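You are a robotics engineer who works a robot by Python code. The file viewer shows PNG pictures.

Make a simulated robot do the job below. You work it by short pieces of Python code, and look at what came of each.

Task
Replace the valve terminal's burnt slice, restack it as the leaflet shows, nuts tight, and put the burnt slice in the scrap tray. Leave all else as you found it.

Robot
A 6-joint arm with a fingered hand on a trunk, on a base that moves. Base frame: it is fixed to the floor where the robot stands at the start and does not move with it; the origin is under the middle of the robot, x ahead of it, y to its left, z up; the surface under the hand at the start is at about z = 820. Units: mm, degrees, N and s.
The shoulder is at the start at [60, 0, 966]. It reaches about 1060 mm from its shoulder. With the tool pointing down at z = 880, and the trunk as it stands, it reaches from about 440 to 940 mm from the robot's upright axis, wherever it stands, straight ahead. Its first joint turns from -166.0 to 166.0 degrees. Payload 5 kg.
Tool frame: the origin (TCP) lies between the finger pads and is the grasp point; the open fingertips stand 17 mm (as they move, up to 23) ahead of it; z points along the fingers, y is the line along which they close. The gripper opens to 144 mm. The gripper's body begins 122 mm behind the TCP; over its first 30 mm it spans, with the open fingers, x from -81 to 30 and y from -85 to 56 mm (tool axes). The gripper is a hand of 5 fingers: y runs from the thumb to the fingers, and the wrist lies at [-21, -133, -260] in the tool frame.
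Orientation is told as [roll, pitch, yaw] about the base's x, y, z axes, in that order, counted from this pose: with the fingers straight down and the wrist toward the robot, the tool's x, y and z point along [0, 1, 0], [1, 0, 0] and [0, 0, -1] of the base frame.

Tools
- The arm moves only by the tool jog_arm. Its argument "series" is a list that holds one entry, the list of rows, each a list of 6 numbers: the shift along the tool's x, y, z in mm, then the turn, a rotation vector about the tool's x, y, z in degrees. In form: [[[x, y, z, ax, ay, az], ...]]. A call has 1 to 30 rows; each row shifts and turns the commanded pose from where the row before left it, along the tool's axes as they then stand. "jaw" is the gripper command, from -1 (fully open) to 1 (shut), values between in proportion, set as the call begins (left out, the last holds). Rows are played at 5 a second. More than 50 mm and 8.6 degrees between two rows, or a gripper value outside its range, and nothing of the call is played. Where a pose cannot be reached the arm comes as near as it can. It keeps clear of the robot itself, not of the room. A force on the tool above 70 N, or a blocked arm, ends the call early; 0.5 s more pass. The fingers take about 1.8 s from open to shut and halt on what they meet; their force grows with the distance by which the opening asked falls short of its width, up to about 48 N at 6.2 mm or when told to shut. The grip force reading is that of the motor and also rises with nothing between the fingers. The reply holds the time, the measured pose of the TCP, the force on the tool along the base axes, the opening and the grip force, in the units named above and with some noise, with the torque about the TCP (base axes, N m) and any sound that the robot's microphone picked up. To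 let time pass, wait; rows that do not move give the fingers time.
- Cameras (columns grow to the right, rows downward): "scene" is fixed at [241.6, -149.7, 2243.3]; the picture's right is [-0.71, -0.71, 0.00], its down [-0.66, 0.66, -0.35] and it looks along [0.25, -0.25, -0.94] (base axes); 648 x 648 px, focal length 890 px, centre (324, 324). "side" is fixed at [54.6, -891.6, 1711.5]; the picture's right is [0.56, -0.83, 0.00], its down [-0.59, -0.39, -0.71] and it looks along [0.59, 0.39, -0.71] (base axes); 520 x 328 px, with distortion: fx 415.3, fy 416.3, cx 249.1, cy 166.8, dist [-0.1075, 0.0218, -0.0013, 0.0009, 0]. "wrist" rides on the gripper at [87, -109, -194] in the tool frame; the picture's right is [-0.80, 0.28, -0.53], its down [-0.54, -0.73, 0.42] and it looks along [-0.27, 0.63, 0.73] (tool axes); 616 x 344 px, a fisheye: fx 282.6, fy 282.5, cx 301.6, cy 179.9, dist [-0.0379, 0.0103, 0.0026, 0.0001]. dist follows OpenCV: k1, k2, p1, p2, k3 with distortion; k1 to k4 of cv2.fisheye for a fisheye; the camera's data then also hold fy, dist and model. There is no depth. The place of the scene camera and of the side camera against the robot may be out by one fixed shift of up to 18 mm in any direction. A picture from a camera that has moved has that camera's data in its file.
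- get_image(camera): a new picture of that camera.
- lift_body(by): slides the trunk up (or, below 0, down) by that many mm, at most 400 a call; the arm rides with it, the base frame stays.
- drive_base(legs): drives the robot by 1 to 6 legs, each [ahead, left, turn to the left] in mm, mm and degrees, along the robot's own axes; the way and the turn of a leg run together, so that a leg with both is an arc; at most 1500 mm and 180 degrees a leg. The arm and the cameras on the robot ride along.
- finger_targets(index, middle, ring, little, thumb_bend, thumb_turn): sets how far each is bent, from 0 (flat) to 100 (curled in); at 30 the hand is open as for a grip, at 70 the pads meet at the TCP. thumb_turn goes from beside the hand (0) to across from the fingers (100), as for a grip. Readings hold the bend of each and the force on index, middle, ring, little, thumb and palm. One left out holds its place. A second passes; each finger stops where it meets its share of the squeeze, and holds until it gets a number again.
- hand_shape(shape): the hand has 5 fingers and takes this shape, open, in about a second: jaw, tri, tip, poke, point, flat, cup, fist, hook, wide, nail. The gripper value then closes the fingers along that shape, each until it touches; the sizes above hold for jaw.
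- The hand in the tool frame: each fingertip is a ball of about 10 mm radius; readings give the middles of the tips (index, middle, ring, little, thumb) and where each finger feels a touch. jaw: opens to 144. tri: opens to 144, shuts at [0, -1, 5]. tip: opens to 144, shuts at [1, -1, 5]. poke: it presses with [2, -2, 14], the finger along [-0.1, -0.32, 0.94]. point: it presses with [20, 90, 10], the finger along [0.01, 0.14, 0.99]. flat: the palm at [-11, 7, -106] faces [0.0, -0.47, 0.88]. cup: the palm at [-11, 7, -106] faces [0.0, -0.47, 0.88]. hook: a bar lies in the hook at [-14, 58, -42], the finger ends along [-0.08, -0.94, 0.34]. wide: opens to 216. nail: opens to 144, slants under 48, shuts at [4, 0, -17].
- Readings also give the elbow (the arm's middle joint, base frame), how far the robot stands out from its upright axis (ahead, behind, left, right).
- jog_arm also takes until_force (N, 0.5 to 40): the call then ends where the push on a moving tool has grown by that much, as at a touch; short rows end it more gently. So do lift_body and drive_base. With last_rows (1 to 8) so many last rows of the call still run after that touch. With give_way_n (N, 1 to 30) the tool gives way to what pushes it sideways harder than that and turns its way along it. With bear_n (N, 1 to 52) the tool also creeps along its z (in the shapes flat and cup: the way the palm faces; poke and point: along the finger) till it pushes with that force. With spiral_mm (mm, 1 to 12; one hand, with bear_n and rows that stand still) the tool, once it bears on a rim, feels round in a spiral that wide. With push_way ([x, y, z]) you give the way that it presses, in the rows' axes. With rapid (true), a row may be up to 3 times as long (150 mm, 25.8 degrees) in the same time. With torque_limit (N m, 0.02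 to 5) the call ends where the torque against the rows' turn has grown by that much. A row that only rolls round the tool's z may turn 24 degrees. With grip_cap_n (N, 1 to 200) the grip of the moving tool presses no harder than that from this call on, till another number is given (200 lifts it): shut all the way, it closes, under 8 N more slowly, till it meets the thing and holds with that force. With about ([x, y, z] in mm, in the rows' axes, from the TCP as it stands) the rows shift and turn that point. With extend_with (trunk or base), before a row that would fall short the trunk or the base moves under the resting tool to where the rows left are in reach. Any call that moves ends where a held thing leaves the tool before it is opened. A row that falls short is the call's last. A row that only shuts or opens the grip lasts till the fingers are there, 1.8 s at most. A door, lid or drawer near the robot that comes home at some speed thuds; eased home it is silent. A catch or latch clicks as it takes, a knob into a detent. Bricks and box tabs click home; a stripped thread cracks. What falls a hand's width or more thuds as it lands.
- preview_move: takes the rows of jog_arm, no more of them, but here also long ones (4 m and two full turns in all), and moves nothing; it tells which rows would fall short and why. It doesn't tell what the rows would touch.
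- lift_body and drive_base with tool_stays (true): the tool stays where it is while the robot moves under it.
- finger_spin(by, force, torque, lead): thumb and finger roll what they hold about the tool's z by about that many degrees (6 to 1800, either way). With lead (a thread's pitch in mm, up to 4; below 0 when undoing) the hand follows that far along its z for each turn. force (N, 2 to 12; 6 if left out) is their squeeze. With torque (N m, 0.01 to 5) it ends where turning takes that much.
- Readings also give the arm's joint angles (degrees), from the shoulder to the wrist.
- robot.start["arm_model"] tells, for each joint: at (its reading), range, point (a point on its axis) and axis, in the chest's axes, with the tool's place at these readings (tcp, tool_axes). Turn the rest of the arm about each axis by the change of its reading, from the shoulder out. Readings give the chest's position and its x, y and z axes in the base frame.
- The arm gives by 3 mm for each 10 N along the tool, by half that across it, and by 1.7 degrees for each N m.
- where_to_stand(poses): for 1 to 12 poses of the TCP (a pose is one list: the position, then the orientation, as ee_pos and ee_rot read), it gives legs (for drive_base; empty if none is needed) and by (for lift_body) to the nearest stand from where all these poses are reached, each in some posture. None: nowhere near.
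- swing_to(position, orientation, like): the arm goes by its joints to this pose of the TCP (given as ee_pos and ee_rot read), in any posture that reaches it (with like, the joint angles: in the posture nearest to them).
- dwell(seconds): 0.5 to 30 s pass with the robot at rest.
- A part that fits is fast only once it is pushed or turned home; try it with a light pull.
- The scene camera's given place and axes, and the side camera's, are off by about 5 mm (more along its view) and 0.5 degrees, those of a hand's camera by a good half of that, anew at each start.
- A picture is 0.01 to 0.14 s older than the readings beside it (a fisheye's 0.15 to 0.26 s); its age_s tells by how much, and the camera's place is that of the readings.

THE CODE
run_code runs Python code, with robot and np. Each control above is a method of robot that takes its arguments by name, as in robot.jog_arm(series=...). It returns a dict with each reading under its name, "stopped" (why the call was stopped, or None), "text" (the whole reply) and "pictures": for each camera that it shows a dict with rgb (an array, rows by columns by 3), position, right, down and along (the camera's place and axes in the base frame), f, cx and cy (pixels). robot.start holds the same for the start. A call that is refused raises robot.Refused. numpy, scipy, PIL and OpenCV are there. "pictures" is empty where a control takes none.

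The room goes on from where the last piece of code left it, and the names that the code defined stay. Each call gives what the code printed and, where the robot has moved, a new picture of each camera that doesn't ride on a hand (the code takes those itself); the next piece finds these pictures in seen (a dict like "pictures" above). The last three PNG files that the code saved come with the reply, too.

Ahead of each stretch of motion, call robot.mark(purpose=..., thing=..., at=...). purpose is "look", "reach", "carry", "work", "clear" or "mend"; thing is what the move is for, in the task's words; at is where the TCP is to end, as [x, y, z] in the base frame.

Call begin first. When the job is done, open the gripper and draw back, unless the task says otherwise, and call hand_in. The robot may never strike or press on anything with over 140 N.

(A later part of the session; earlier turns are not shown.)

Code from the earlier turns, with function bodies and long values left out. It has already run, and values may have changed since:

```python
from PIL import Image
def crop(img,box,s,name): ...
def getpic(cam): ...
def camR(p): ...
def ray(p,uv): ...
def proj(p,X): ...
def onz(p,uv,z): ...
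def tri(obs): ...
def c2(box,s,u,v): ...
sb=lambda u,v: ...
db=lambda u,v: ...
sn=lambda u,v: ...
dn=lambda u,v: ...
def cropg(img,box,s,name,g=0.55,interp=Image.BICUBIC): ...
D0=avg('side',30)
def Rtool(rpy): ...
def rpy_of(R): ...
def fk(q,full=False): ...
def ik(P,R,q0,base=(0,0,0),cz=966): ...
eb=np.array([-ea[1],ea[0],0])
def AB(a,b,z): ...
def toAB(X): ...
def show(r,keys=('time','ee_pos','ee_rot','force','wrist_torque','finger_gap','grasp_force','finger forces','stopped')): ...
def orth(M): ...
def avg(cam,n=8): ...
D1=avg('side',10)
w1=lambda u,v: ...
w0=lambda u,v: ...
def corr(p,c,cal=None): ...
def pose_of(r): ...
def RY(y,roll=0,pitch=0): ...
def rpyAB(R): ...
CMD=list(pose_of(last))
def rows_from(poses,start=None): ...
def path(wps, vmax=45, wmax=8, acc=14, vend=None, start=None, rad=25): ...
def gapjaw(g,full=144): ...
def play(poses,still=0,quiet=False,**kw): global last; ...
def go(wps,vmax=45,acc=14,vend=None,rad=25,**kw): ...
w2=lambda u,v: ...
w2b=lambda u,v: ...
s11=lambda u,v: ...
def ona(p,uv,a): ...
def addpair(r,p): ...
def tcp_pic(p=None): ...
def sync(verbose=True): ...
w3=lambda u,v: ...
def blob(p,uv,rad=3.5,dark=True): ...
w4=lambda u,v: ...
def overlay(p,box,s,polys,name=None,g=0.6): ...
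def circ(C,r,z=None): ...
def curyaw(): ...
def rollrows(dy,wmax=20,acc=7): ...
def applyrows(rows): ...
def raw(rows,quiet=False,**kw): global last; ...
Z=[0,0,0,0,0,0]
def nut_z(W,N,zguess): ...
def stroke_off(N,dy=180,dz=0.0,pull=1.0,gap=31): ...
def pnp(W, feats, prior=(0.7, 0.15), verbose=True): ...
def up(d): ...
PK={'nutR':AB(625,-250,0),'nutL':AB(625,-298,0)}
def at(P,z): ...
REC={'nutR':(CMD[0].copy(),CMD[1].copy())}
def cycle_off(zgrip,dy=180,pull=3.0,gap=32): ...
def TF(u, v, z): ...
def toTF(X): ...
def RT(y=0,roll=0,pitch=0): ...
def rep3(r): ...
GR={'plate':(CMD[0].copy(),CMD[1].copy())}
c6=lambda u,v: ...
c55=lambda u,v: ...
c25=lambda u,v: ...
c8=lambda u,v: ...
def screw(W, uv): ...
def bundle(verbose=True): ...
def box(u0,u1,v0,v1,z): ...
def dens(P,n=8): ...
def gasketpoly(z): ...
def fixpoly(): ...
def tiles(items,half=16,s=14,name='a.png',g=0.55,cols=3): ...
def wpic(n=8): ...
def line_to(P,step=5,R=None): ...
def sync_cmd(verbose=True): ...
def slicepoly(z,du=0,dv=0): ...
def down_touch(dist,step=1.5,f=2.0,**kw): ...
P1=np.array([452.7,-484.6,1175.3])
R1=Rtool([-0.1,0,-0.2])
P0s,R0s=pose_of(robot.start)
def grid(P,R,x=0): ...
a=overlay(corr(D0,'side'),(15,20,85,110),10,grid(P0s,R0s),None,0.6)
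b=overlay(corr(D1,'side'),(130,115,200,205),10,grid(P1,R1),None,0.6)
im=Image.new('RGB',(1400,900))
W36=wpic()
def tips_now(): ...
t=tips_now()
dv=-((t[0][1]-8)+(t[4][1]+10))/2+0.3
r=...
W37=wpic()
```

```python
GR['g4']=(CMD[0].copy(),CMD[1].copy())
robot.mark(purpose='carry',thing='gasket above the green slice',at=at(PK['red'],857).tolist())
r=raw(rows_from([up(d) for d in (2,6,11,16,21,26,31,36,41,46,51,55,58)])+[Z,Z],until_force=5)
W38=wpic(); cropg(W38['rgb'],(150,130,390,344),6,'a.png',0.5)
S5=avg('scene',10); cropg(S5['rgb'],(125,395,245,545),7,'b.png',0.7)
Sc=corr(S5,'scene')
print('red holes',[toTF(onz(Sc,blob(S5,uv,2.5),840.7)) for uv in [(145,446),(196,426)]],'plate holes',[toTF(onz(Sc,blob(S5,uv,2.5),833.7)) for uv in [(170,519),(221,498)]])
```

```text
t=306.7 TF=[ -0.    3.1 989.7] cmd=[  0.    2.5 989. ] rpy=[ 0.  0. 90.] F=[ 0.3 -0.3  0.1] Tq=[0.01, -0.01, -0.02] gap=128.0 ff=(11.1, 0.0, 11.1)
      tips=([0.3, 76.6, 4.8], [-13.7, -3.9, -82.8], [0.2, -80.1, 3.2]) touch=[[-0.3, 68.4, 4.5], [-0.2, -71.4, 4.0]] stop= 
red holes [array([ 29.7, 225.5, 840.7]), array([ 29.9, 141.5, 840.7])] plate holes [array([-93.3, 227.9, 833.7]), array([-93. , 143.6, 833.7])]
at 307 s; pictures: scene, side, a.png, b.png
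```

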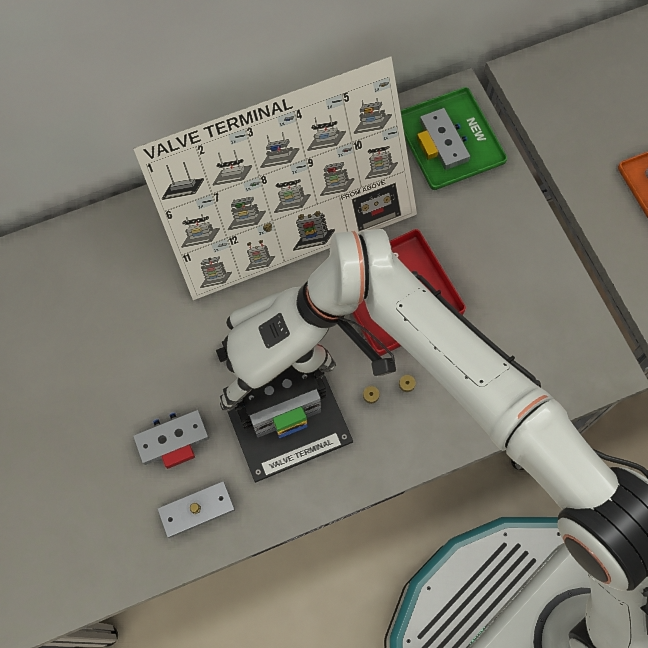

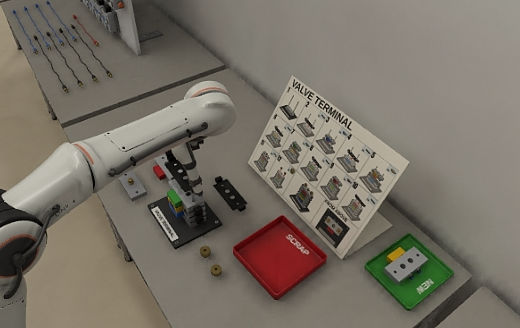

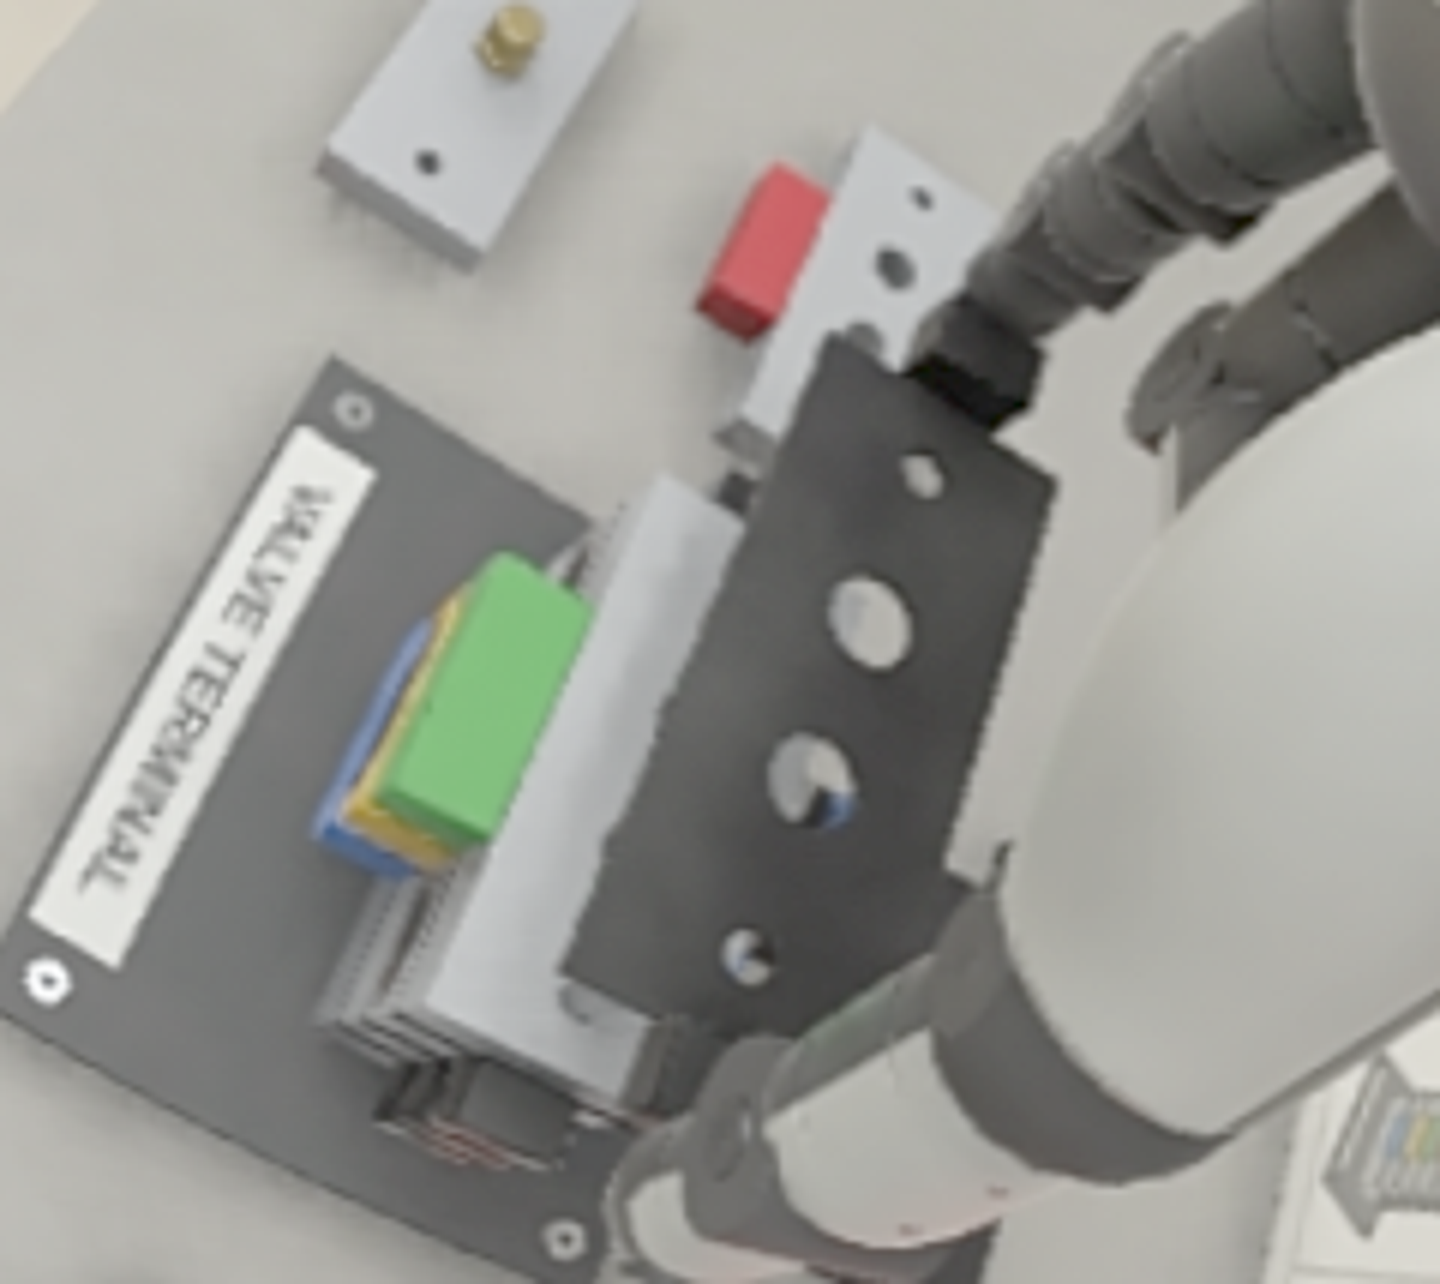

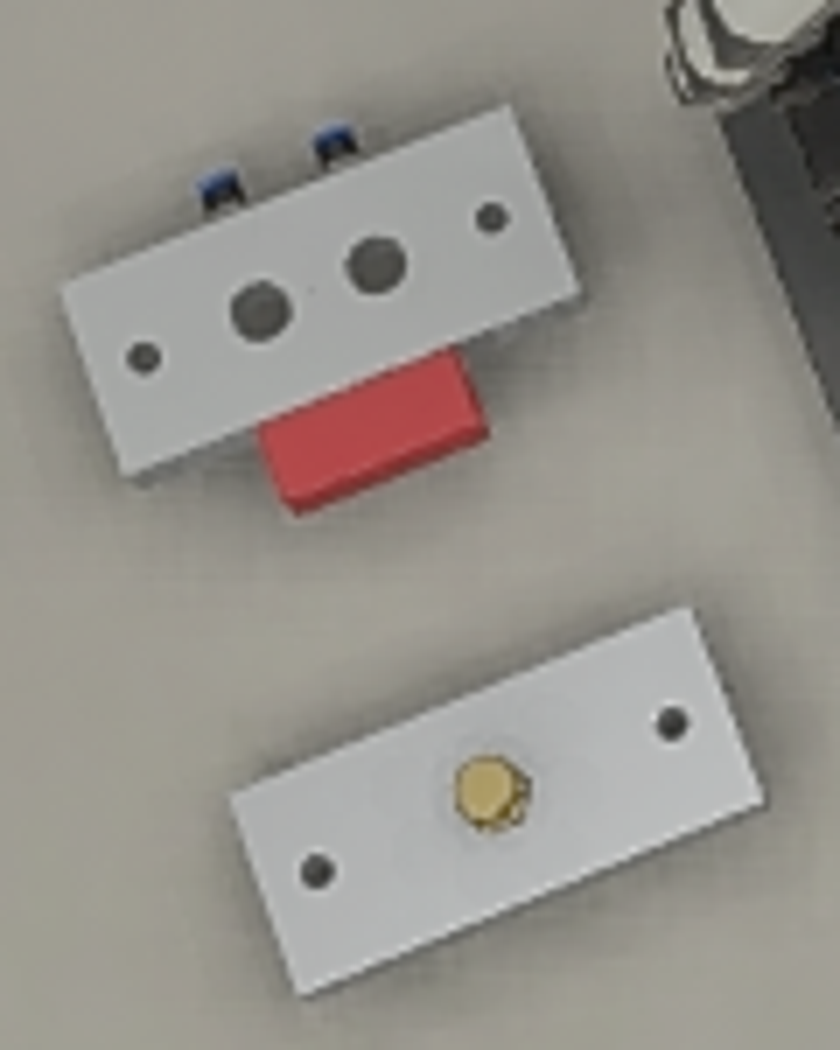

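```python
PK['g4']=TF(31,185.5,0)
r=go([up(12),(at(PK['g4'],1000),RT(90)),(at(PK['g4'],865),RT(90))],rad=40)
r=down_touch(14,step=1.6,f=1.8)
W39=wpic(6)
REC['g4']=(CMD[0].copy(),CMD[1].copy())
if r['stopped']:
    robot.mark(purpose='clear',thing='gasket above the green slice',at=at(PK['g4'],920).tolist())
    r=raw([Z],jaw=-1)
W40=wpic(6)
im=Image.new('RGB',(1440,860)); im.paste(cropg(W39['rgb'],(200,130,380,344),4,None,0.6),(0,0)); im.paste(cropg(W40['rgb'],(200,130,380,344),4,None,0.6),(720,0)); im.save('a.png')
```

```text
t=309.2 TF=[ 29.4 186.  864.5] cmd=[ 31.  185.5 865. ] rpy=[ 0.   0.1 90. ] F=[ 0.4  1.1 -0.3] Tq=[-0.01, -0.01, 0.02] gap=128.0 ff=(11.1, 0.1, 11.0)
      tips=([0.3, 76.6, 4.8], [-13.7, -3.9, -82.8], [0.2, -80.1, 3.2]) touch=[[-0.2, 67.3, 3.8], [-0.3, -72.0, 3.7]] stop= 
cmd offset [0.01, 0.2, 0.02] sd [0.59, 0.71, 0.31]
t=311.4 TF=[ 31.3 185.  855.1] cmd=[ 31.  185.7 855.1] rpy=[ 0.  0. 90.] F=[ 0.3 -0.3  1.1] Tq=[0.05, 0.0, 0.0] gap=128.0 ff=(11.0, 0.1, 11.3)
      tips=([0.3, 76.6, 4.8], [-13.7, -3.9, -82.8], [0.2, -80.1, 3.2]) touch=[[-0.1, 68.2, 4.7], [0.3, -71.5, 3.5]] stop=stopped in row 9: the force on the tool changed by as much as was aske 
t=316.6 TF=[ 31.3 185.  854.7] cmd=[ 31.  185.7 855.1] rpy=[ 0.   0.1 90. ] F=[-0.  0.  0.] Tq=[0.02, -0.06, -0.01] gap=132.2 ff=(0.0, 0.0, 0.0)
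      tips=([0.7, 80.8, 4.2], [-13.3, -5.1, -67.3], [0.1, -83.1, 1.9]) touch=[] stop=
at 319 s; pictures: scene, side, a.png
```

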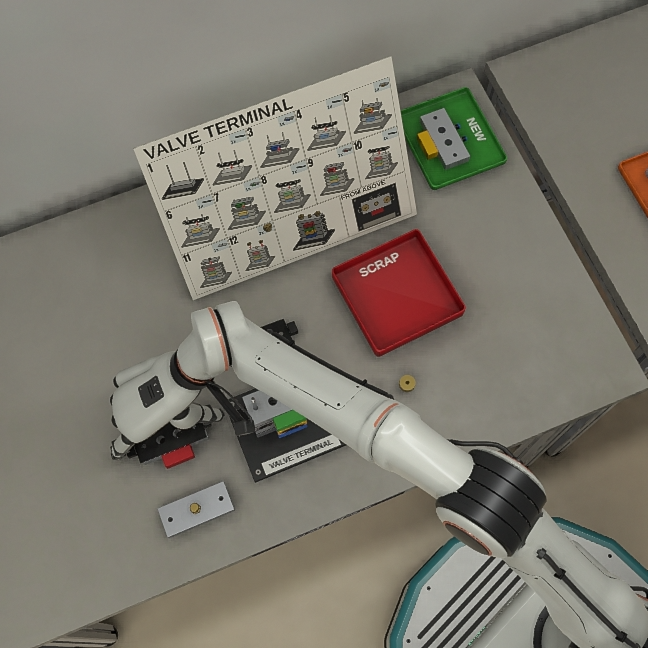

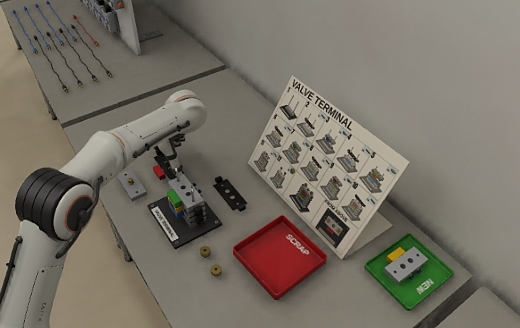

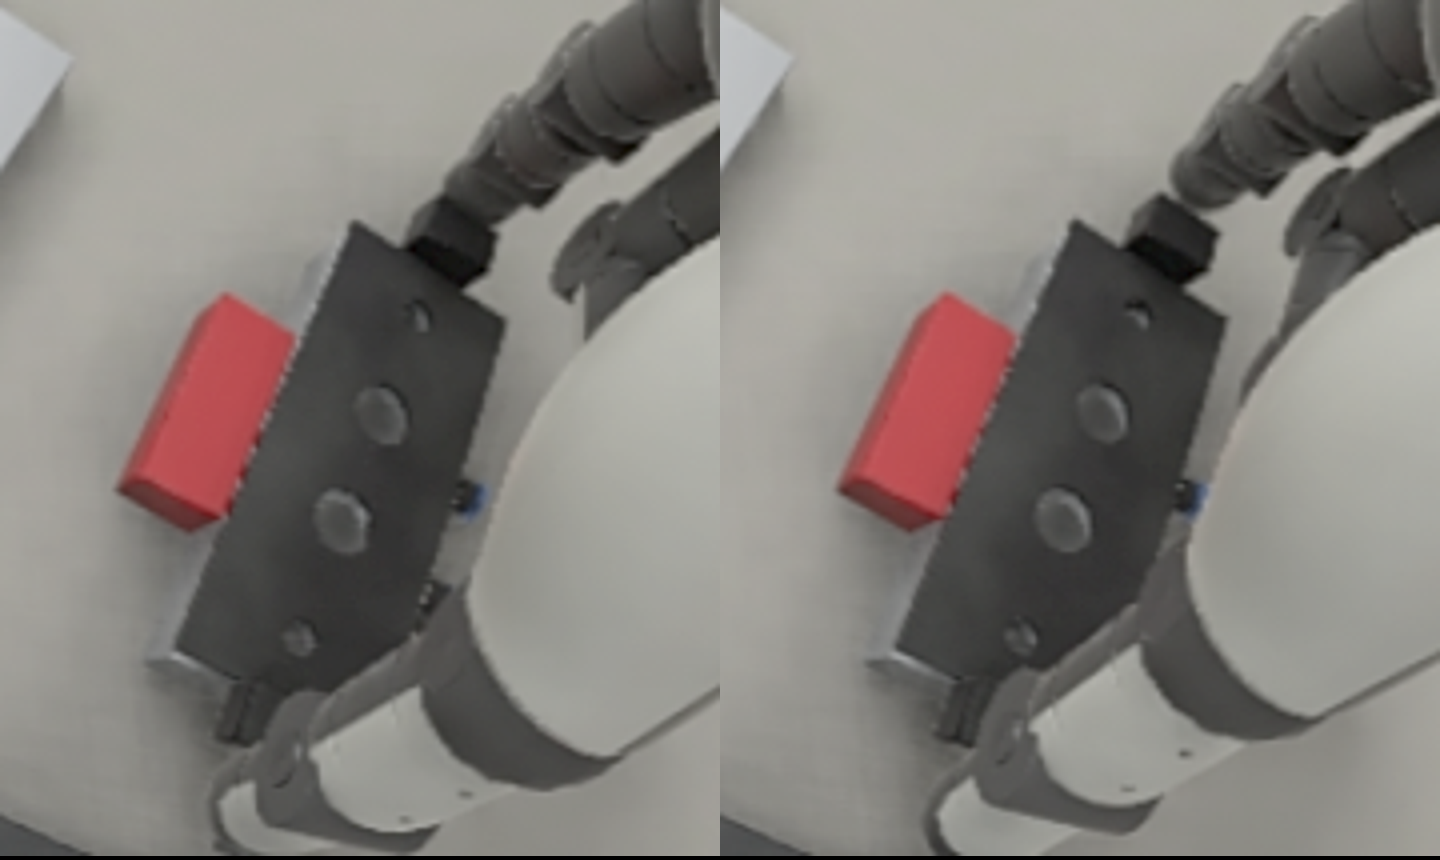

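```python
robot.mark(purpose='reach',thing='green slice',at=TF(-5,0,913.5).tolist())
r=go([(CMD[0]-1.5*eb+[0,0,6],RT(90)),(CMD[0]-1.5*eb+[0,0,80],RT(88)),(TF(15,140,1008),RT(60)),(TF(-5,0,1008),RT(4)),(TF(-5,0,990),RT(0))],rad=40,acc=10)
r=robot.hand_shape(shape='tri'); last=r; rep3(r)
r=go([(TF(-5,0,913.5),RT())],vmax=20,acc=8,vend=4,jaw=gapjaw(100),still=1)
r=raw([Z,Z,Z],jaw=1,grip_cap_n=22)
W41=wpic(); cropg(W41['rgb'],(150,130,390,344),6,'a.png',0.6)
```

```text
t=323.3 TF=[ -3.7  -0.1 990.5] cmd=[ -5.  -0. 990.] rpy=[0.3 0.1 0.2] F=[-0.3  0.4  0.1] Tq=[0.0, 0.02, 0.01] gap=132.2 ff=(0.1, 0.0, 0.1)
      tips=([0.7, 80.8, 4.2], [-13.3, -5.1, -67.3], [0.1, -83.1, 1.9]) touch=[] stop= 
t=324.4 TF=[ -3.8  -0.1 990.4] cmd=[ -5.  -0. 990.] rpy=[0.1 0.1 0.4] F=[ 0.3  0.1 -0.9] Tq=[0.03, 0.03, 0.01] gap=132.8 ff=(0.0, 0.0, 0.0)
      tips=([11.8, 80.9, 3.9], [-13.1, 75.1, 4.5], [0.0, -83.1, 2.5]) touch=[] stop= 
t=326.1 TF=[ -2.9   1.2 920.8] cmd=[ -5.   -0.  913.5] rpy=[-0.6 -0.3  0.6] F=[ 0.8  0.7 14.7] Tq=[-0.65, -0.01, 0.04] gap=100.8 ff=(0.0, 0.0, 0.0)
      tips=([13.0, 60.1, 5.8], [-11.9, 60.5, 4.8], [0.2, -61.0, 3.5]) touch=[[-41.9, 3.8, -46.7]] stop= 
t=328.0 TF=[ -1.8   1.1 918.8] cmd=[ -5.   -0.  913.5] rpy=[-0.8 -0.3  0.7] F=[ 2.9  2.1 12.3] Tq=[-0.4, 0.09, 0.2] gap=70.9 ff=(2.7, 3.3, 5.4)
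      tips=([12.4, 44.0, 4.5], [-12.0, 44.4, 5.8], [-0.1, -49.4, 4.6]) touch=[[11.7, 38.0, 9.6], [-14.4, 38.2, 9.3], [-43.4, 2.8, -48.5], [0.1, -42.4, 3.6]] stop=
at 328 s; pictures: scene, side, a.png
```

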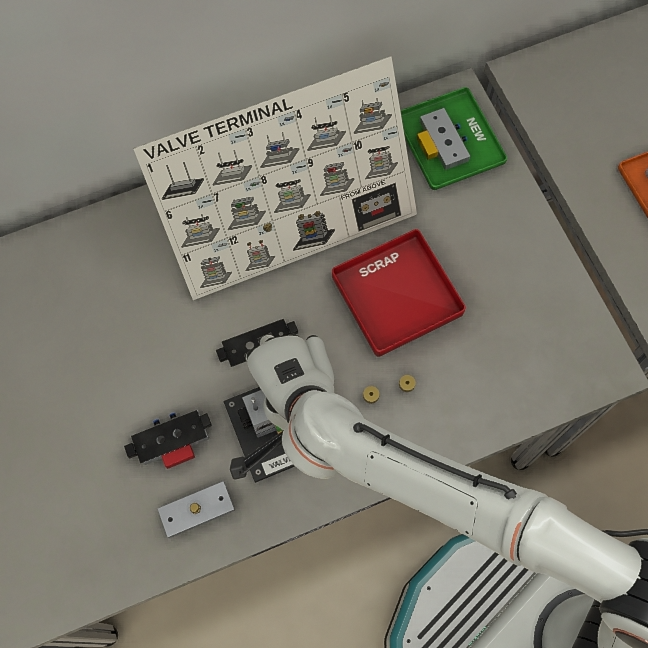

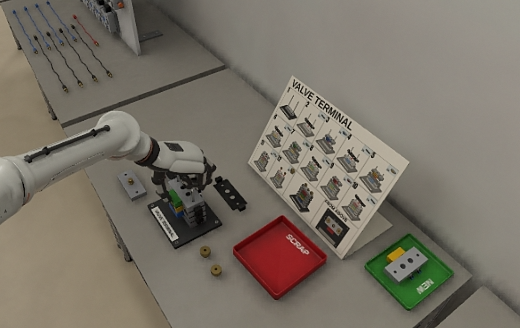

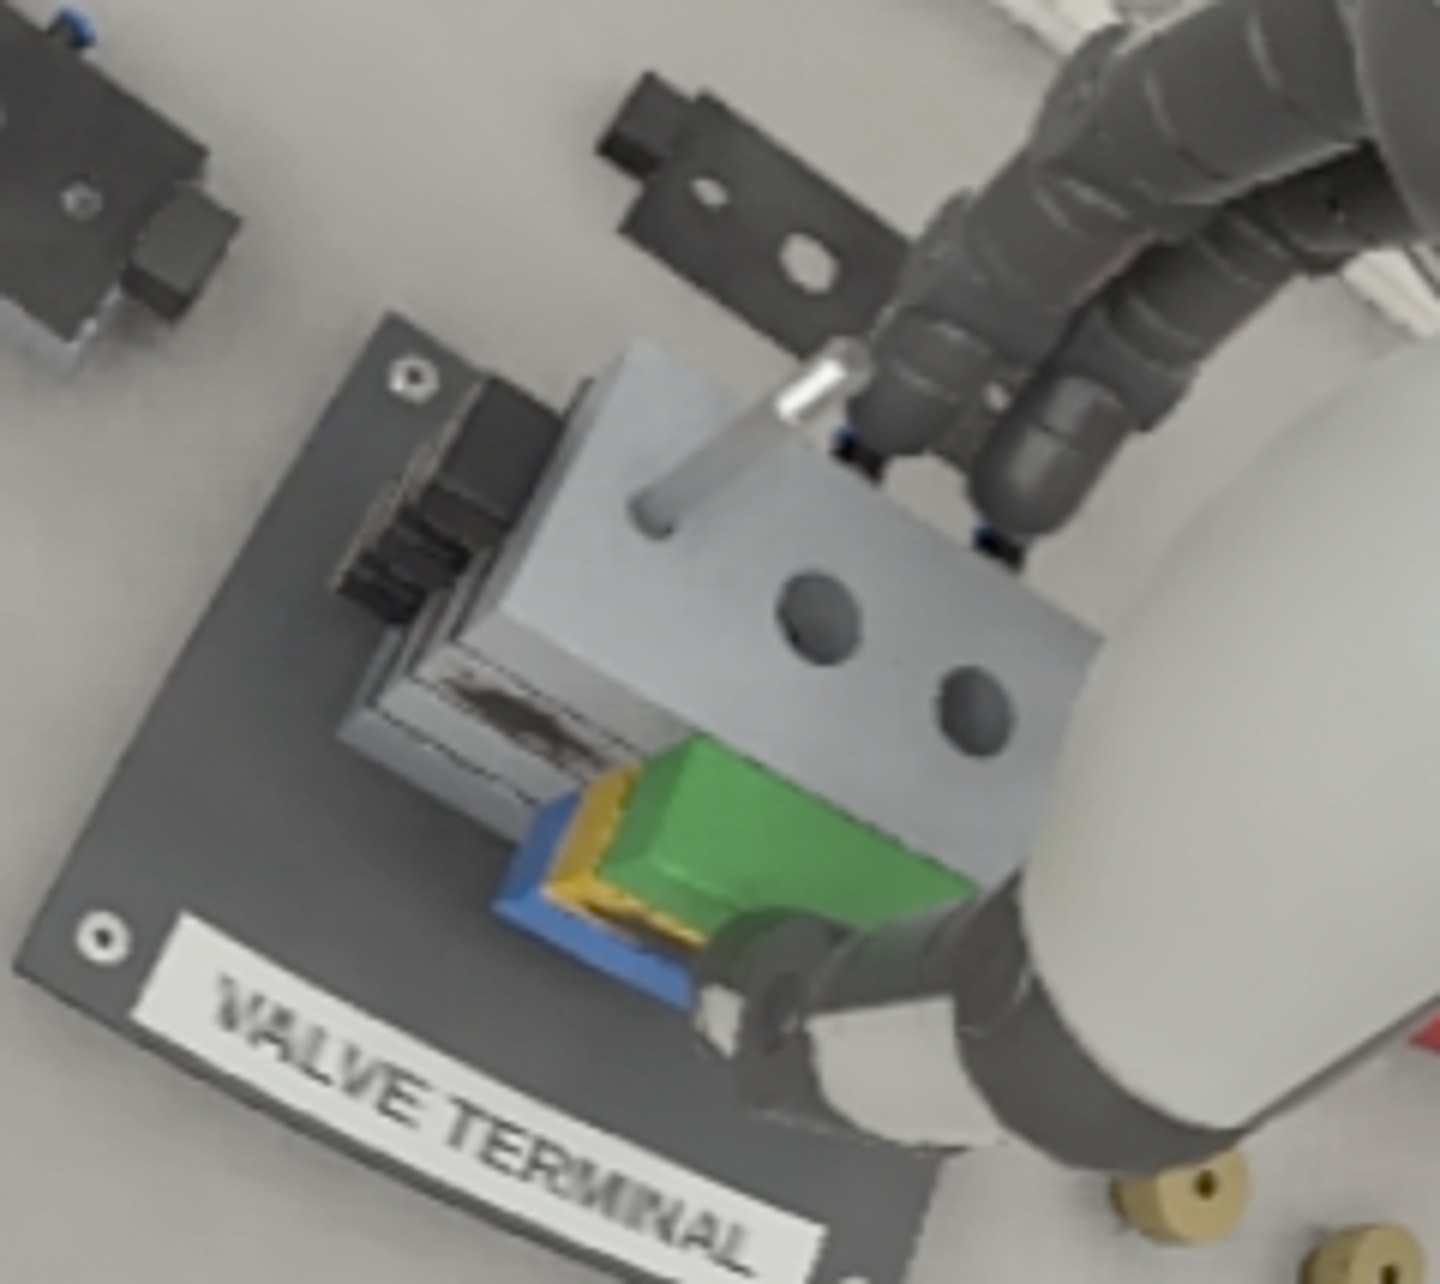

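```python
robot.mark(purpose='mend',thing='green slice',at=TF(-5,0,913.5).tolist())
r=raw([[0,0,-6,0,0,0],Z],jaw=gapjaw(100))
r=go([(TF(-5,0,986),RT())],vmax=25,acc=10)
print(last['bend'],last['fingertips'])
r=robot.finger_targets(ring=25,little=25); last=r; print(r['text'])
W42=wpic(4); Image.fromarray(W42['rgb']).resize((1232,688),Image.LANCZOS).save('a.png')
```

```text
t=328.9 TF=[ -5.1   0.2 921.6] cmd=[ -5.   -0.  919.5] rpy=[-0.4  0.   0.4] F=[0.1 1.  4.1] Tq=[-0.22, -0.01, 0.06] gap=81.9 ff=(0.1, 0.0, 0.1)
      tips=([11.8, 51.6, 6.0], [-12.5, 50.8, 6.3], [0.3, -54.5, 3.6]) touch=[[-42.0, 5.0, -47.0]] stop= 
t=330.5 TF=[ -5.5   0.6 987.2] cmd=[ -5.  -0. 986.] rpy=[0.  0.1 0.3] F=[0.2 1.1 0.2] Tq=[0.03, 0.01, -0.01] gap=98.2 ff=(0.0, 0.1, 0.1)
      tips=([11.4, 59.8, 5.4], [-12.6, 59.4, 5.6], [-2.1, -62.3, 4.1]) touch=[] stop= 
[42.0, 42.0, 95.0, 96.0, 43.0, 99.0] [[11.4, 59.8, 5.4], [-12.6, 59.4, 5.6], [-36.2, -10.5, -78.0], [-50.8, -10.3, -88.4], [-2.1, -62.3, 4.1]]
time: 331.7
ee_pos: [557.6, -349.9, 987.3]
ee_rot: [-0.1, 0.1, -22.4]
force: [0.1, 0.8, -0.2]
mean force: [-0.05, -0.11, 0.0]
wrist_torque: [0.0, 0.02, 0.0]
finger_gap: 107.4
grasp_force: 0.2
shape: fingers
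bend: [42.0, 42.0, 86.0, 88.0, 43.0, 99.0]
finger forces: [0.0, 0.0, 0.0, 0.0, 0.1, 0.0]
fingertips: [[11.4, 59.8, 5.4], [-12.6, 59.4, 5.6], [-37.8, -6.0, -58.4], [-54.4, -9.2, -69.1], [-2.1, -62.3, 4.1]]
joint angles: [-14.6, 2.8, 0.0, 102.4, -44.1, 55.5, 36.8]
elbow: [33.1, -420.7, 1315.9]
trunk travel left (down, up): [-375.0, 215.0]
robot x, y, heading: [-83.9, -432.2, -0.5]
stands out: [734.0, 319.0, 319.0, 319.0]
chest position: [-82.5, -433.7, 966.8]
chest axes: [[1.0, -0.0044, -0.0008], [0.0044, 1.0, -0.0006], [0.0008, 0.0006, 1.0]]
at 332 s; pictures: scene, side, a.png
```

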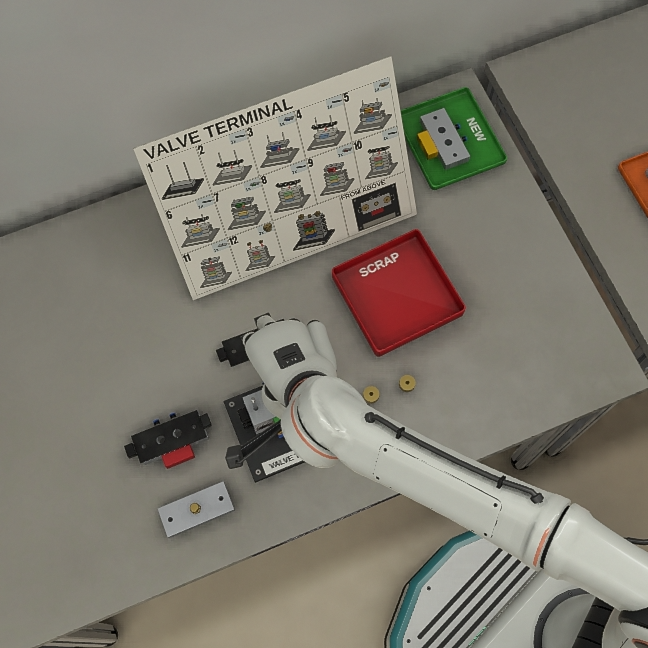

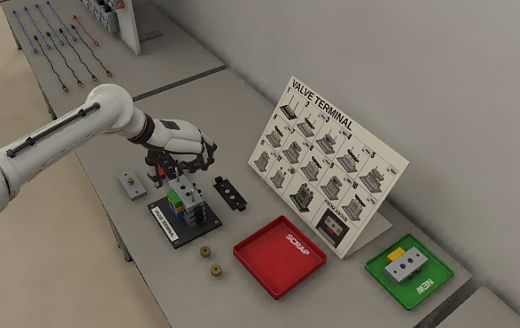

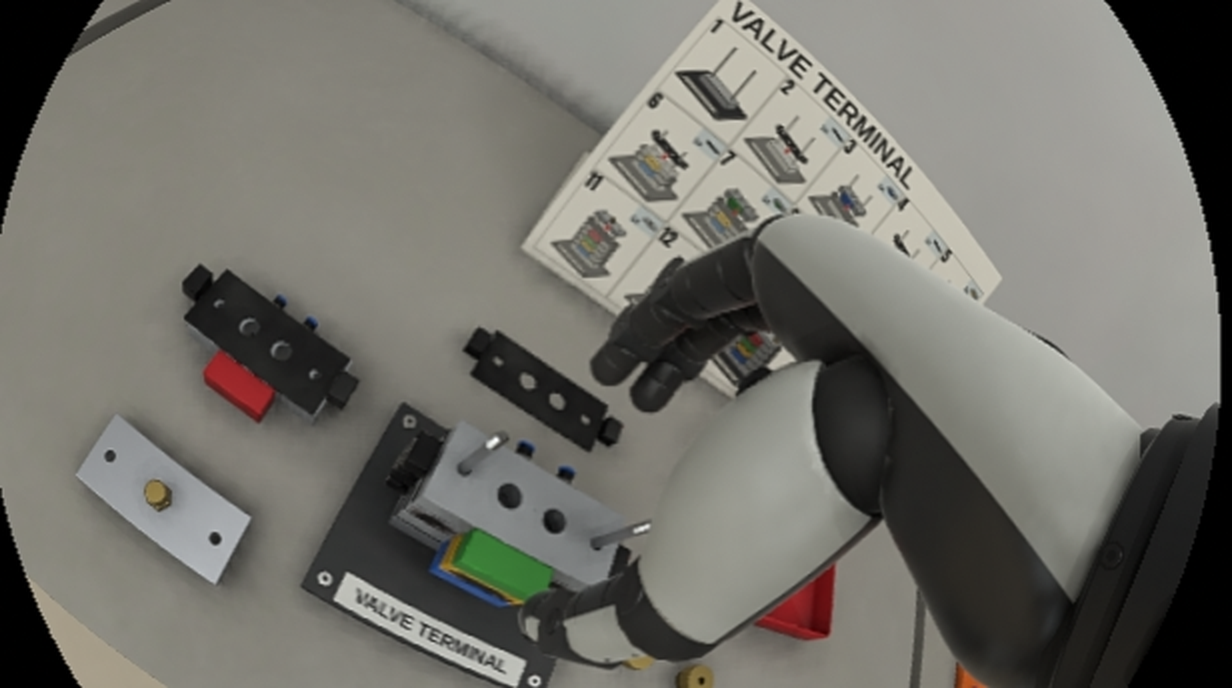

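```python
print(tips_now())
r=robot.dwell(seconds=1.0); last=r; print(r['time'],r['bend'],r['fingertips'],r['finger forces'],r.get('touch'))
```

```text
[[ 11.9  59.3   6. ]
 [-11.9  59.3   5. ]
 [-37.8  -6.8 -58. ]
 [-55.1  -9.4 -69. ]
 [ -0.9 -61.9   4. ]]
332.7 [42.0, 42.0, 77.0, 80.0, 43.0, 99.0] [[11.4, 59.8, 5.4], [-12.6, 59.4, 5.6], [-38.0, 9.5, -38.4], [-54.5, 3.3, -51.4], [-2.1, -62.3, 4.1]] [0.0, 0.0, 0.0, 0.1, 0.1, 0.1] None
at 333 s; pictures: scene, side
```

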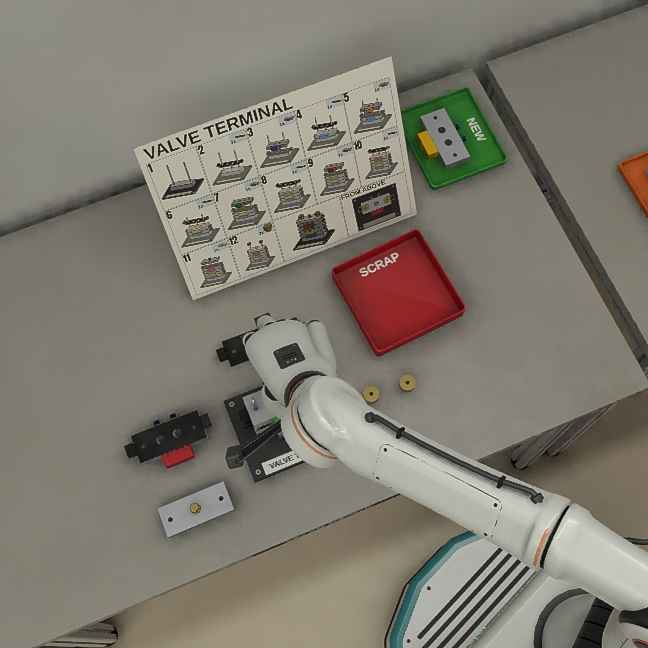

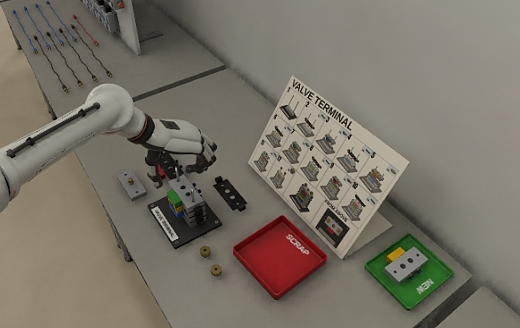

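```python
r=robot.dwell(seconds=3.5); last=r; print(r['time'],r['bend'],r['fingertips'])
if r['bend'][2]<52:
    r=go([(TF(-5,0,925),RT())],vmax=20,acc=8,vend=8); print(r['bend'],r['fingertips'])
    r=raw(rows_from(line_to(TF(-5,0,913.5),4)),until_force=4); print(r['bend'],r['fingertips'])
```

```text
336.2 [42.0, 42.0, 42.0, 55.0, 43.0, 99.0] [[11.4, 59.8, 5.4], [-12.6, 59.4, 5.6], [-39.1, 63.4, -6.1], [-56.4, 44.1, -25.5], [-2.1, -62.3, 4.1]]
t=337.7 TF=[ -6.5   0.3 925.8] cmd=[ -5.  -0. 925.] rpy=[-0.1  0.1  0.3] F=[ 0.2 -0.5 -0.1] Tq=[0.01, -0.01, 0.01] gap=107.5 ff=(0.0, 0.0, 0.0)
      tips=([11.4, 59.8, 5.4], [-12.6, 59.4, 5.6], [-2.1, -62.3, 4.1]) touch=[] stop= 
[42.0, 42.0, 31.0, 47.0, 43.0, 99.0] [[11.4, 59.8, 5.4], [-12.6, 59.4, 5.6], [-38.9, 81.1, -3.0], [-58.3, 57.5, -23.5], [-2.1, -62.3, 4.1]]
t=338.8 TF=[ -5.1   0.3 914.1] cmd=[ -5.   -0.  913.5] rpy=[-0.3  0.   0.2] F=[-0.1 -0.5 -0.4] Tq=[-0.02, -0.02, 0.0] gap=107.5 ff=(0.0, 0.0, 0.1)
      tips=([11.4, 59.8, 5.4], [-12.6, 59.4, 5.6], [-2.1, -62.3, 4.1]) touch=[] stop= 
[42.0, 42.0, 25.0, 43.0, 42.0, 99.0] [[11.4, 59.8, 5.4], [-12.6, 59.4, 5.6], [-39.2, 92.5, -2.8], [-59.6, 64.8, -22.5], [-2.1, -62.3, 4.1]]
at 339 s; pictures: scene, side
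```

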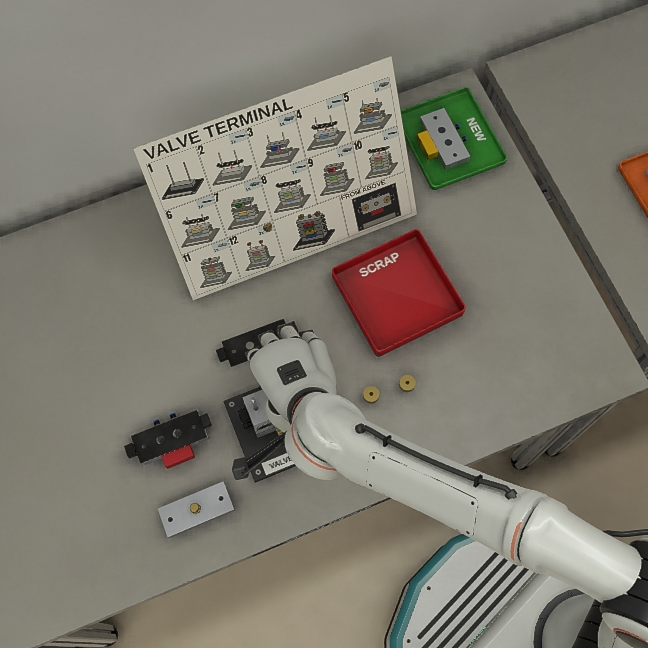

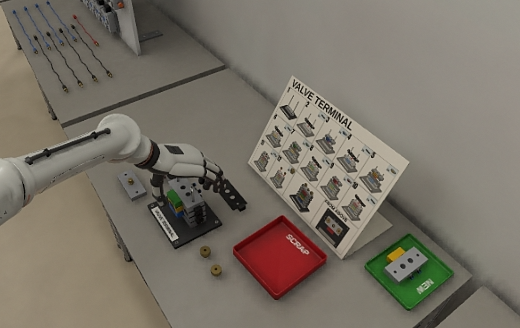

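```python
robot.mark(purpose='reach',thing='green slice',at=TF(-5,0,913.5).tolist())
r=robot.finger_targets(index=62,middle=62,thumb_bend=62); last=r; rep3(r); print(r['bend'])
r=robot.dwell(seconds=1.0); last=r; rep3(r); print(r['bend'],r['grasp_force'])
W43=wpic(); cropg(W43['rgb'],(150,130,390,344),6,'a.png',0.6)
```

```text
t=340.1 TF=[ -4.8   0.2 915.8] cmd=[ -5.   -0.  913.5] rpy=[-0.1  0.1  0.5] F=[-2.7  0.1  2.7] Tq=[-0.03, 0.15, 0.07] gap=74.2 ff=(7.4, 7.6, 16.7)
      tips=([10.7, 46.9, 7.3], [-16.4, 47.3, 8.1], [3.2, -42.9, 7.9]) touch=[[10.2, 43.3, 6.2], [-17.5, 41.6, 8.2], [3.4, -37.4, 8.5]] stop= 
[49.0, 49.0, 25.0, 34.0, 39.0, 99.0]
t=341.1 TF=[ -4.6   0.4 915.9] cmd=[ -5.   -0.  913.5] rpy=[0.  0.1 0.5] F=[-1.6  0.9  6. ] Tq=[0.03, 0.19, 0.13] gap=74.2 ff=(7.5, 7.5, 16.8)
      tips=([8.8, 46.1, 7.3], [-17.0, 45.8, 7.9], [3.2, -42.9, 7.9]) touch=[[9.0, 41.7, 6.7], [-16.6, 41.7, 8.0], [2.5, -37.8, 8.5]] stop= 
[49.0, 49.0, 25.0, 33.0, 38.0, 99.0] 15.7
at 341 s; pictures: scene, side, a.png
```

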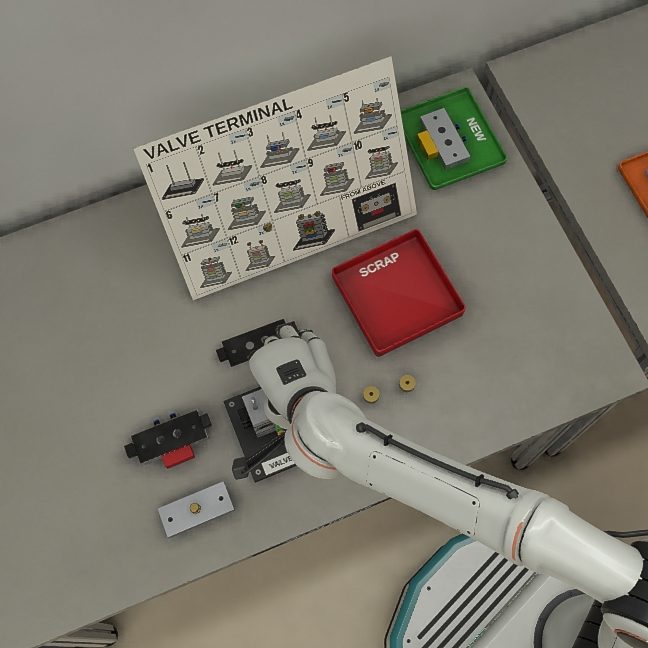

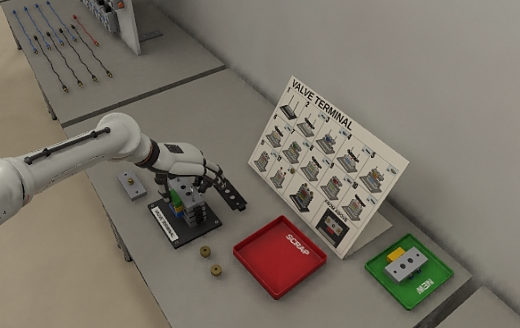

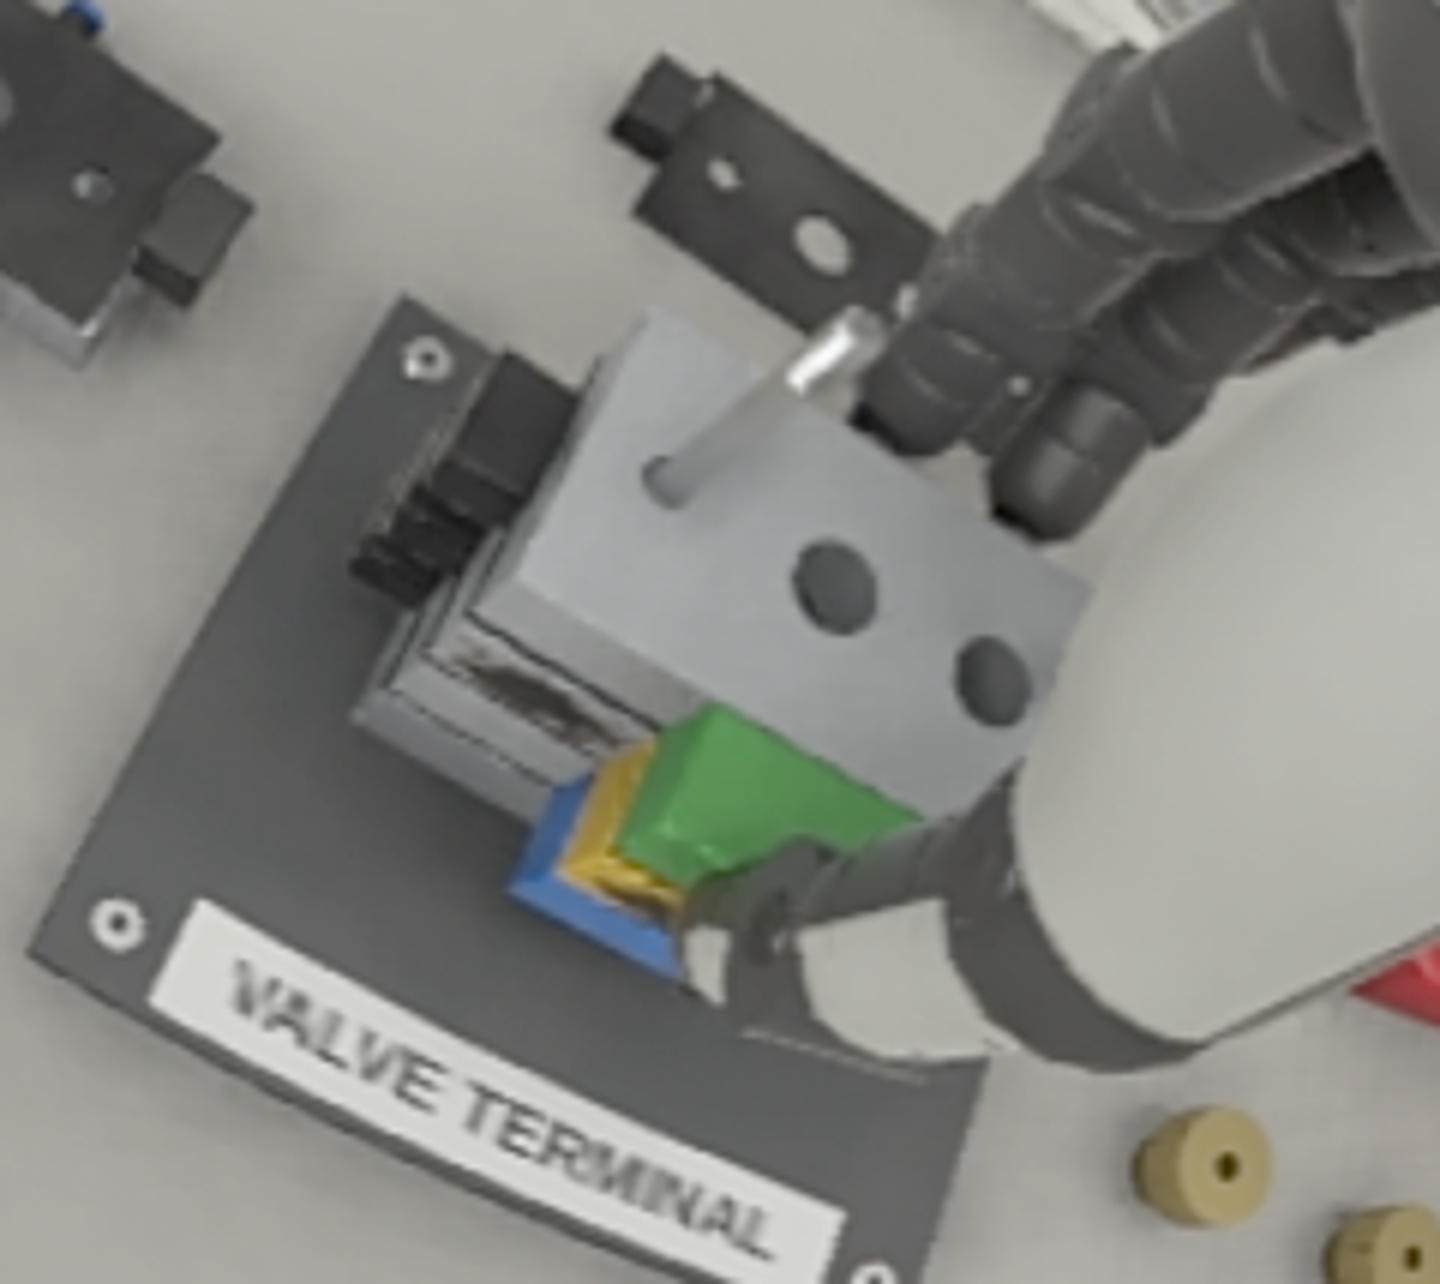

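```python
robot.mark(purpose='carry',thing='green slice',at=at(PK['green'],840).tolist())
r=raw(rows_from([up(3),up(7)])+[Z,Z,Z])
W44=wpic(); cropg(W44['rgb'],(150,130,390,344),6,'a.png',0.6)
```

```text
t=342.4 TF=[ -5.7  -0.4 920.1] cmd=[ -5.   -0.  920.5] rpy=[-0.2  0.1  0.5] F=[-2.2  0.5 -2.2] Tq=[-0.05, 0.03, 0.09] gap=74.3 ff=(7.1, 7.5, 16.6)
      tips=([8.8, 46.1, 7.3], [-17.0, 45.8, 7.9], [3.2, -42.9, 7.9]) touch=[[8.7, 41.7, 6.5], [-17.2, 42.3, 8.2], [4.0, -38.1, 7.8]] stop=
at 342 s; pictures: scene, side, a.png
```

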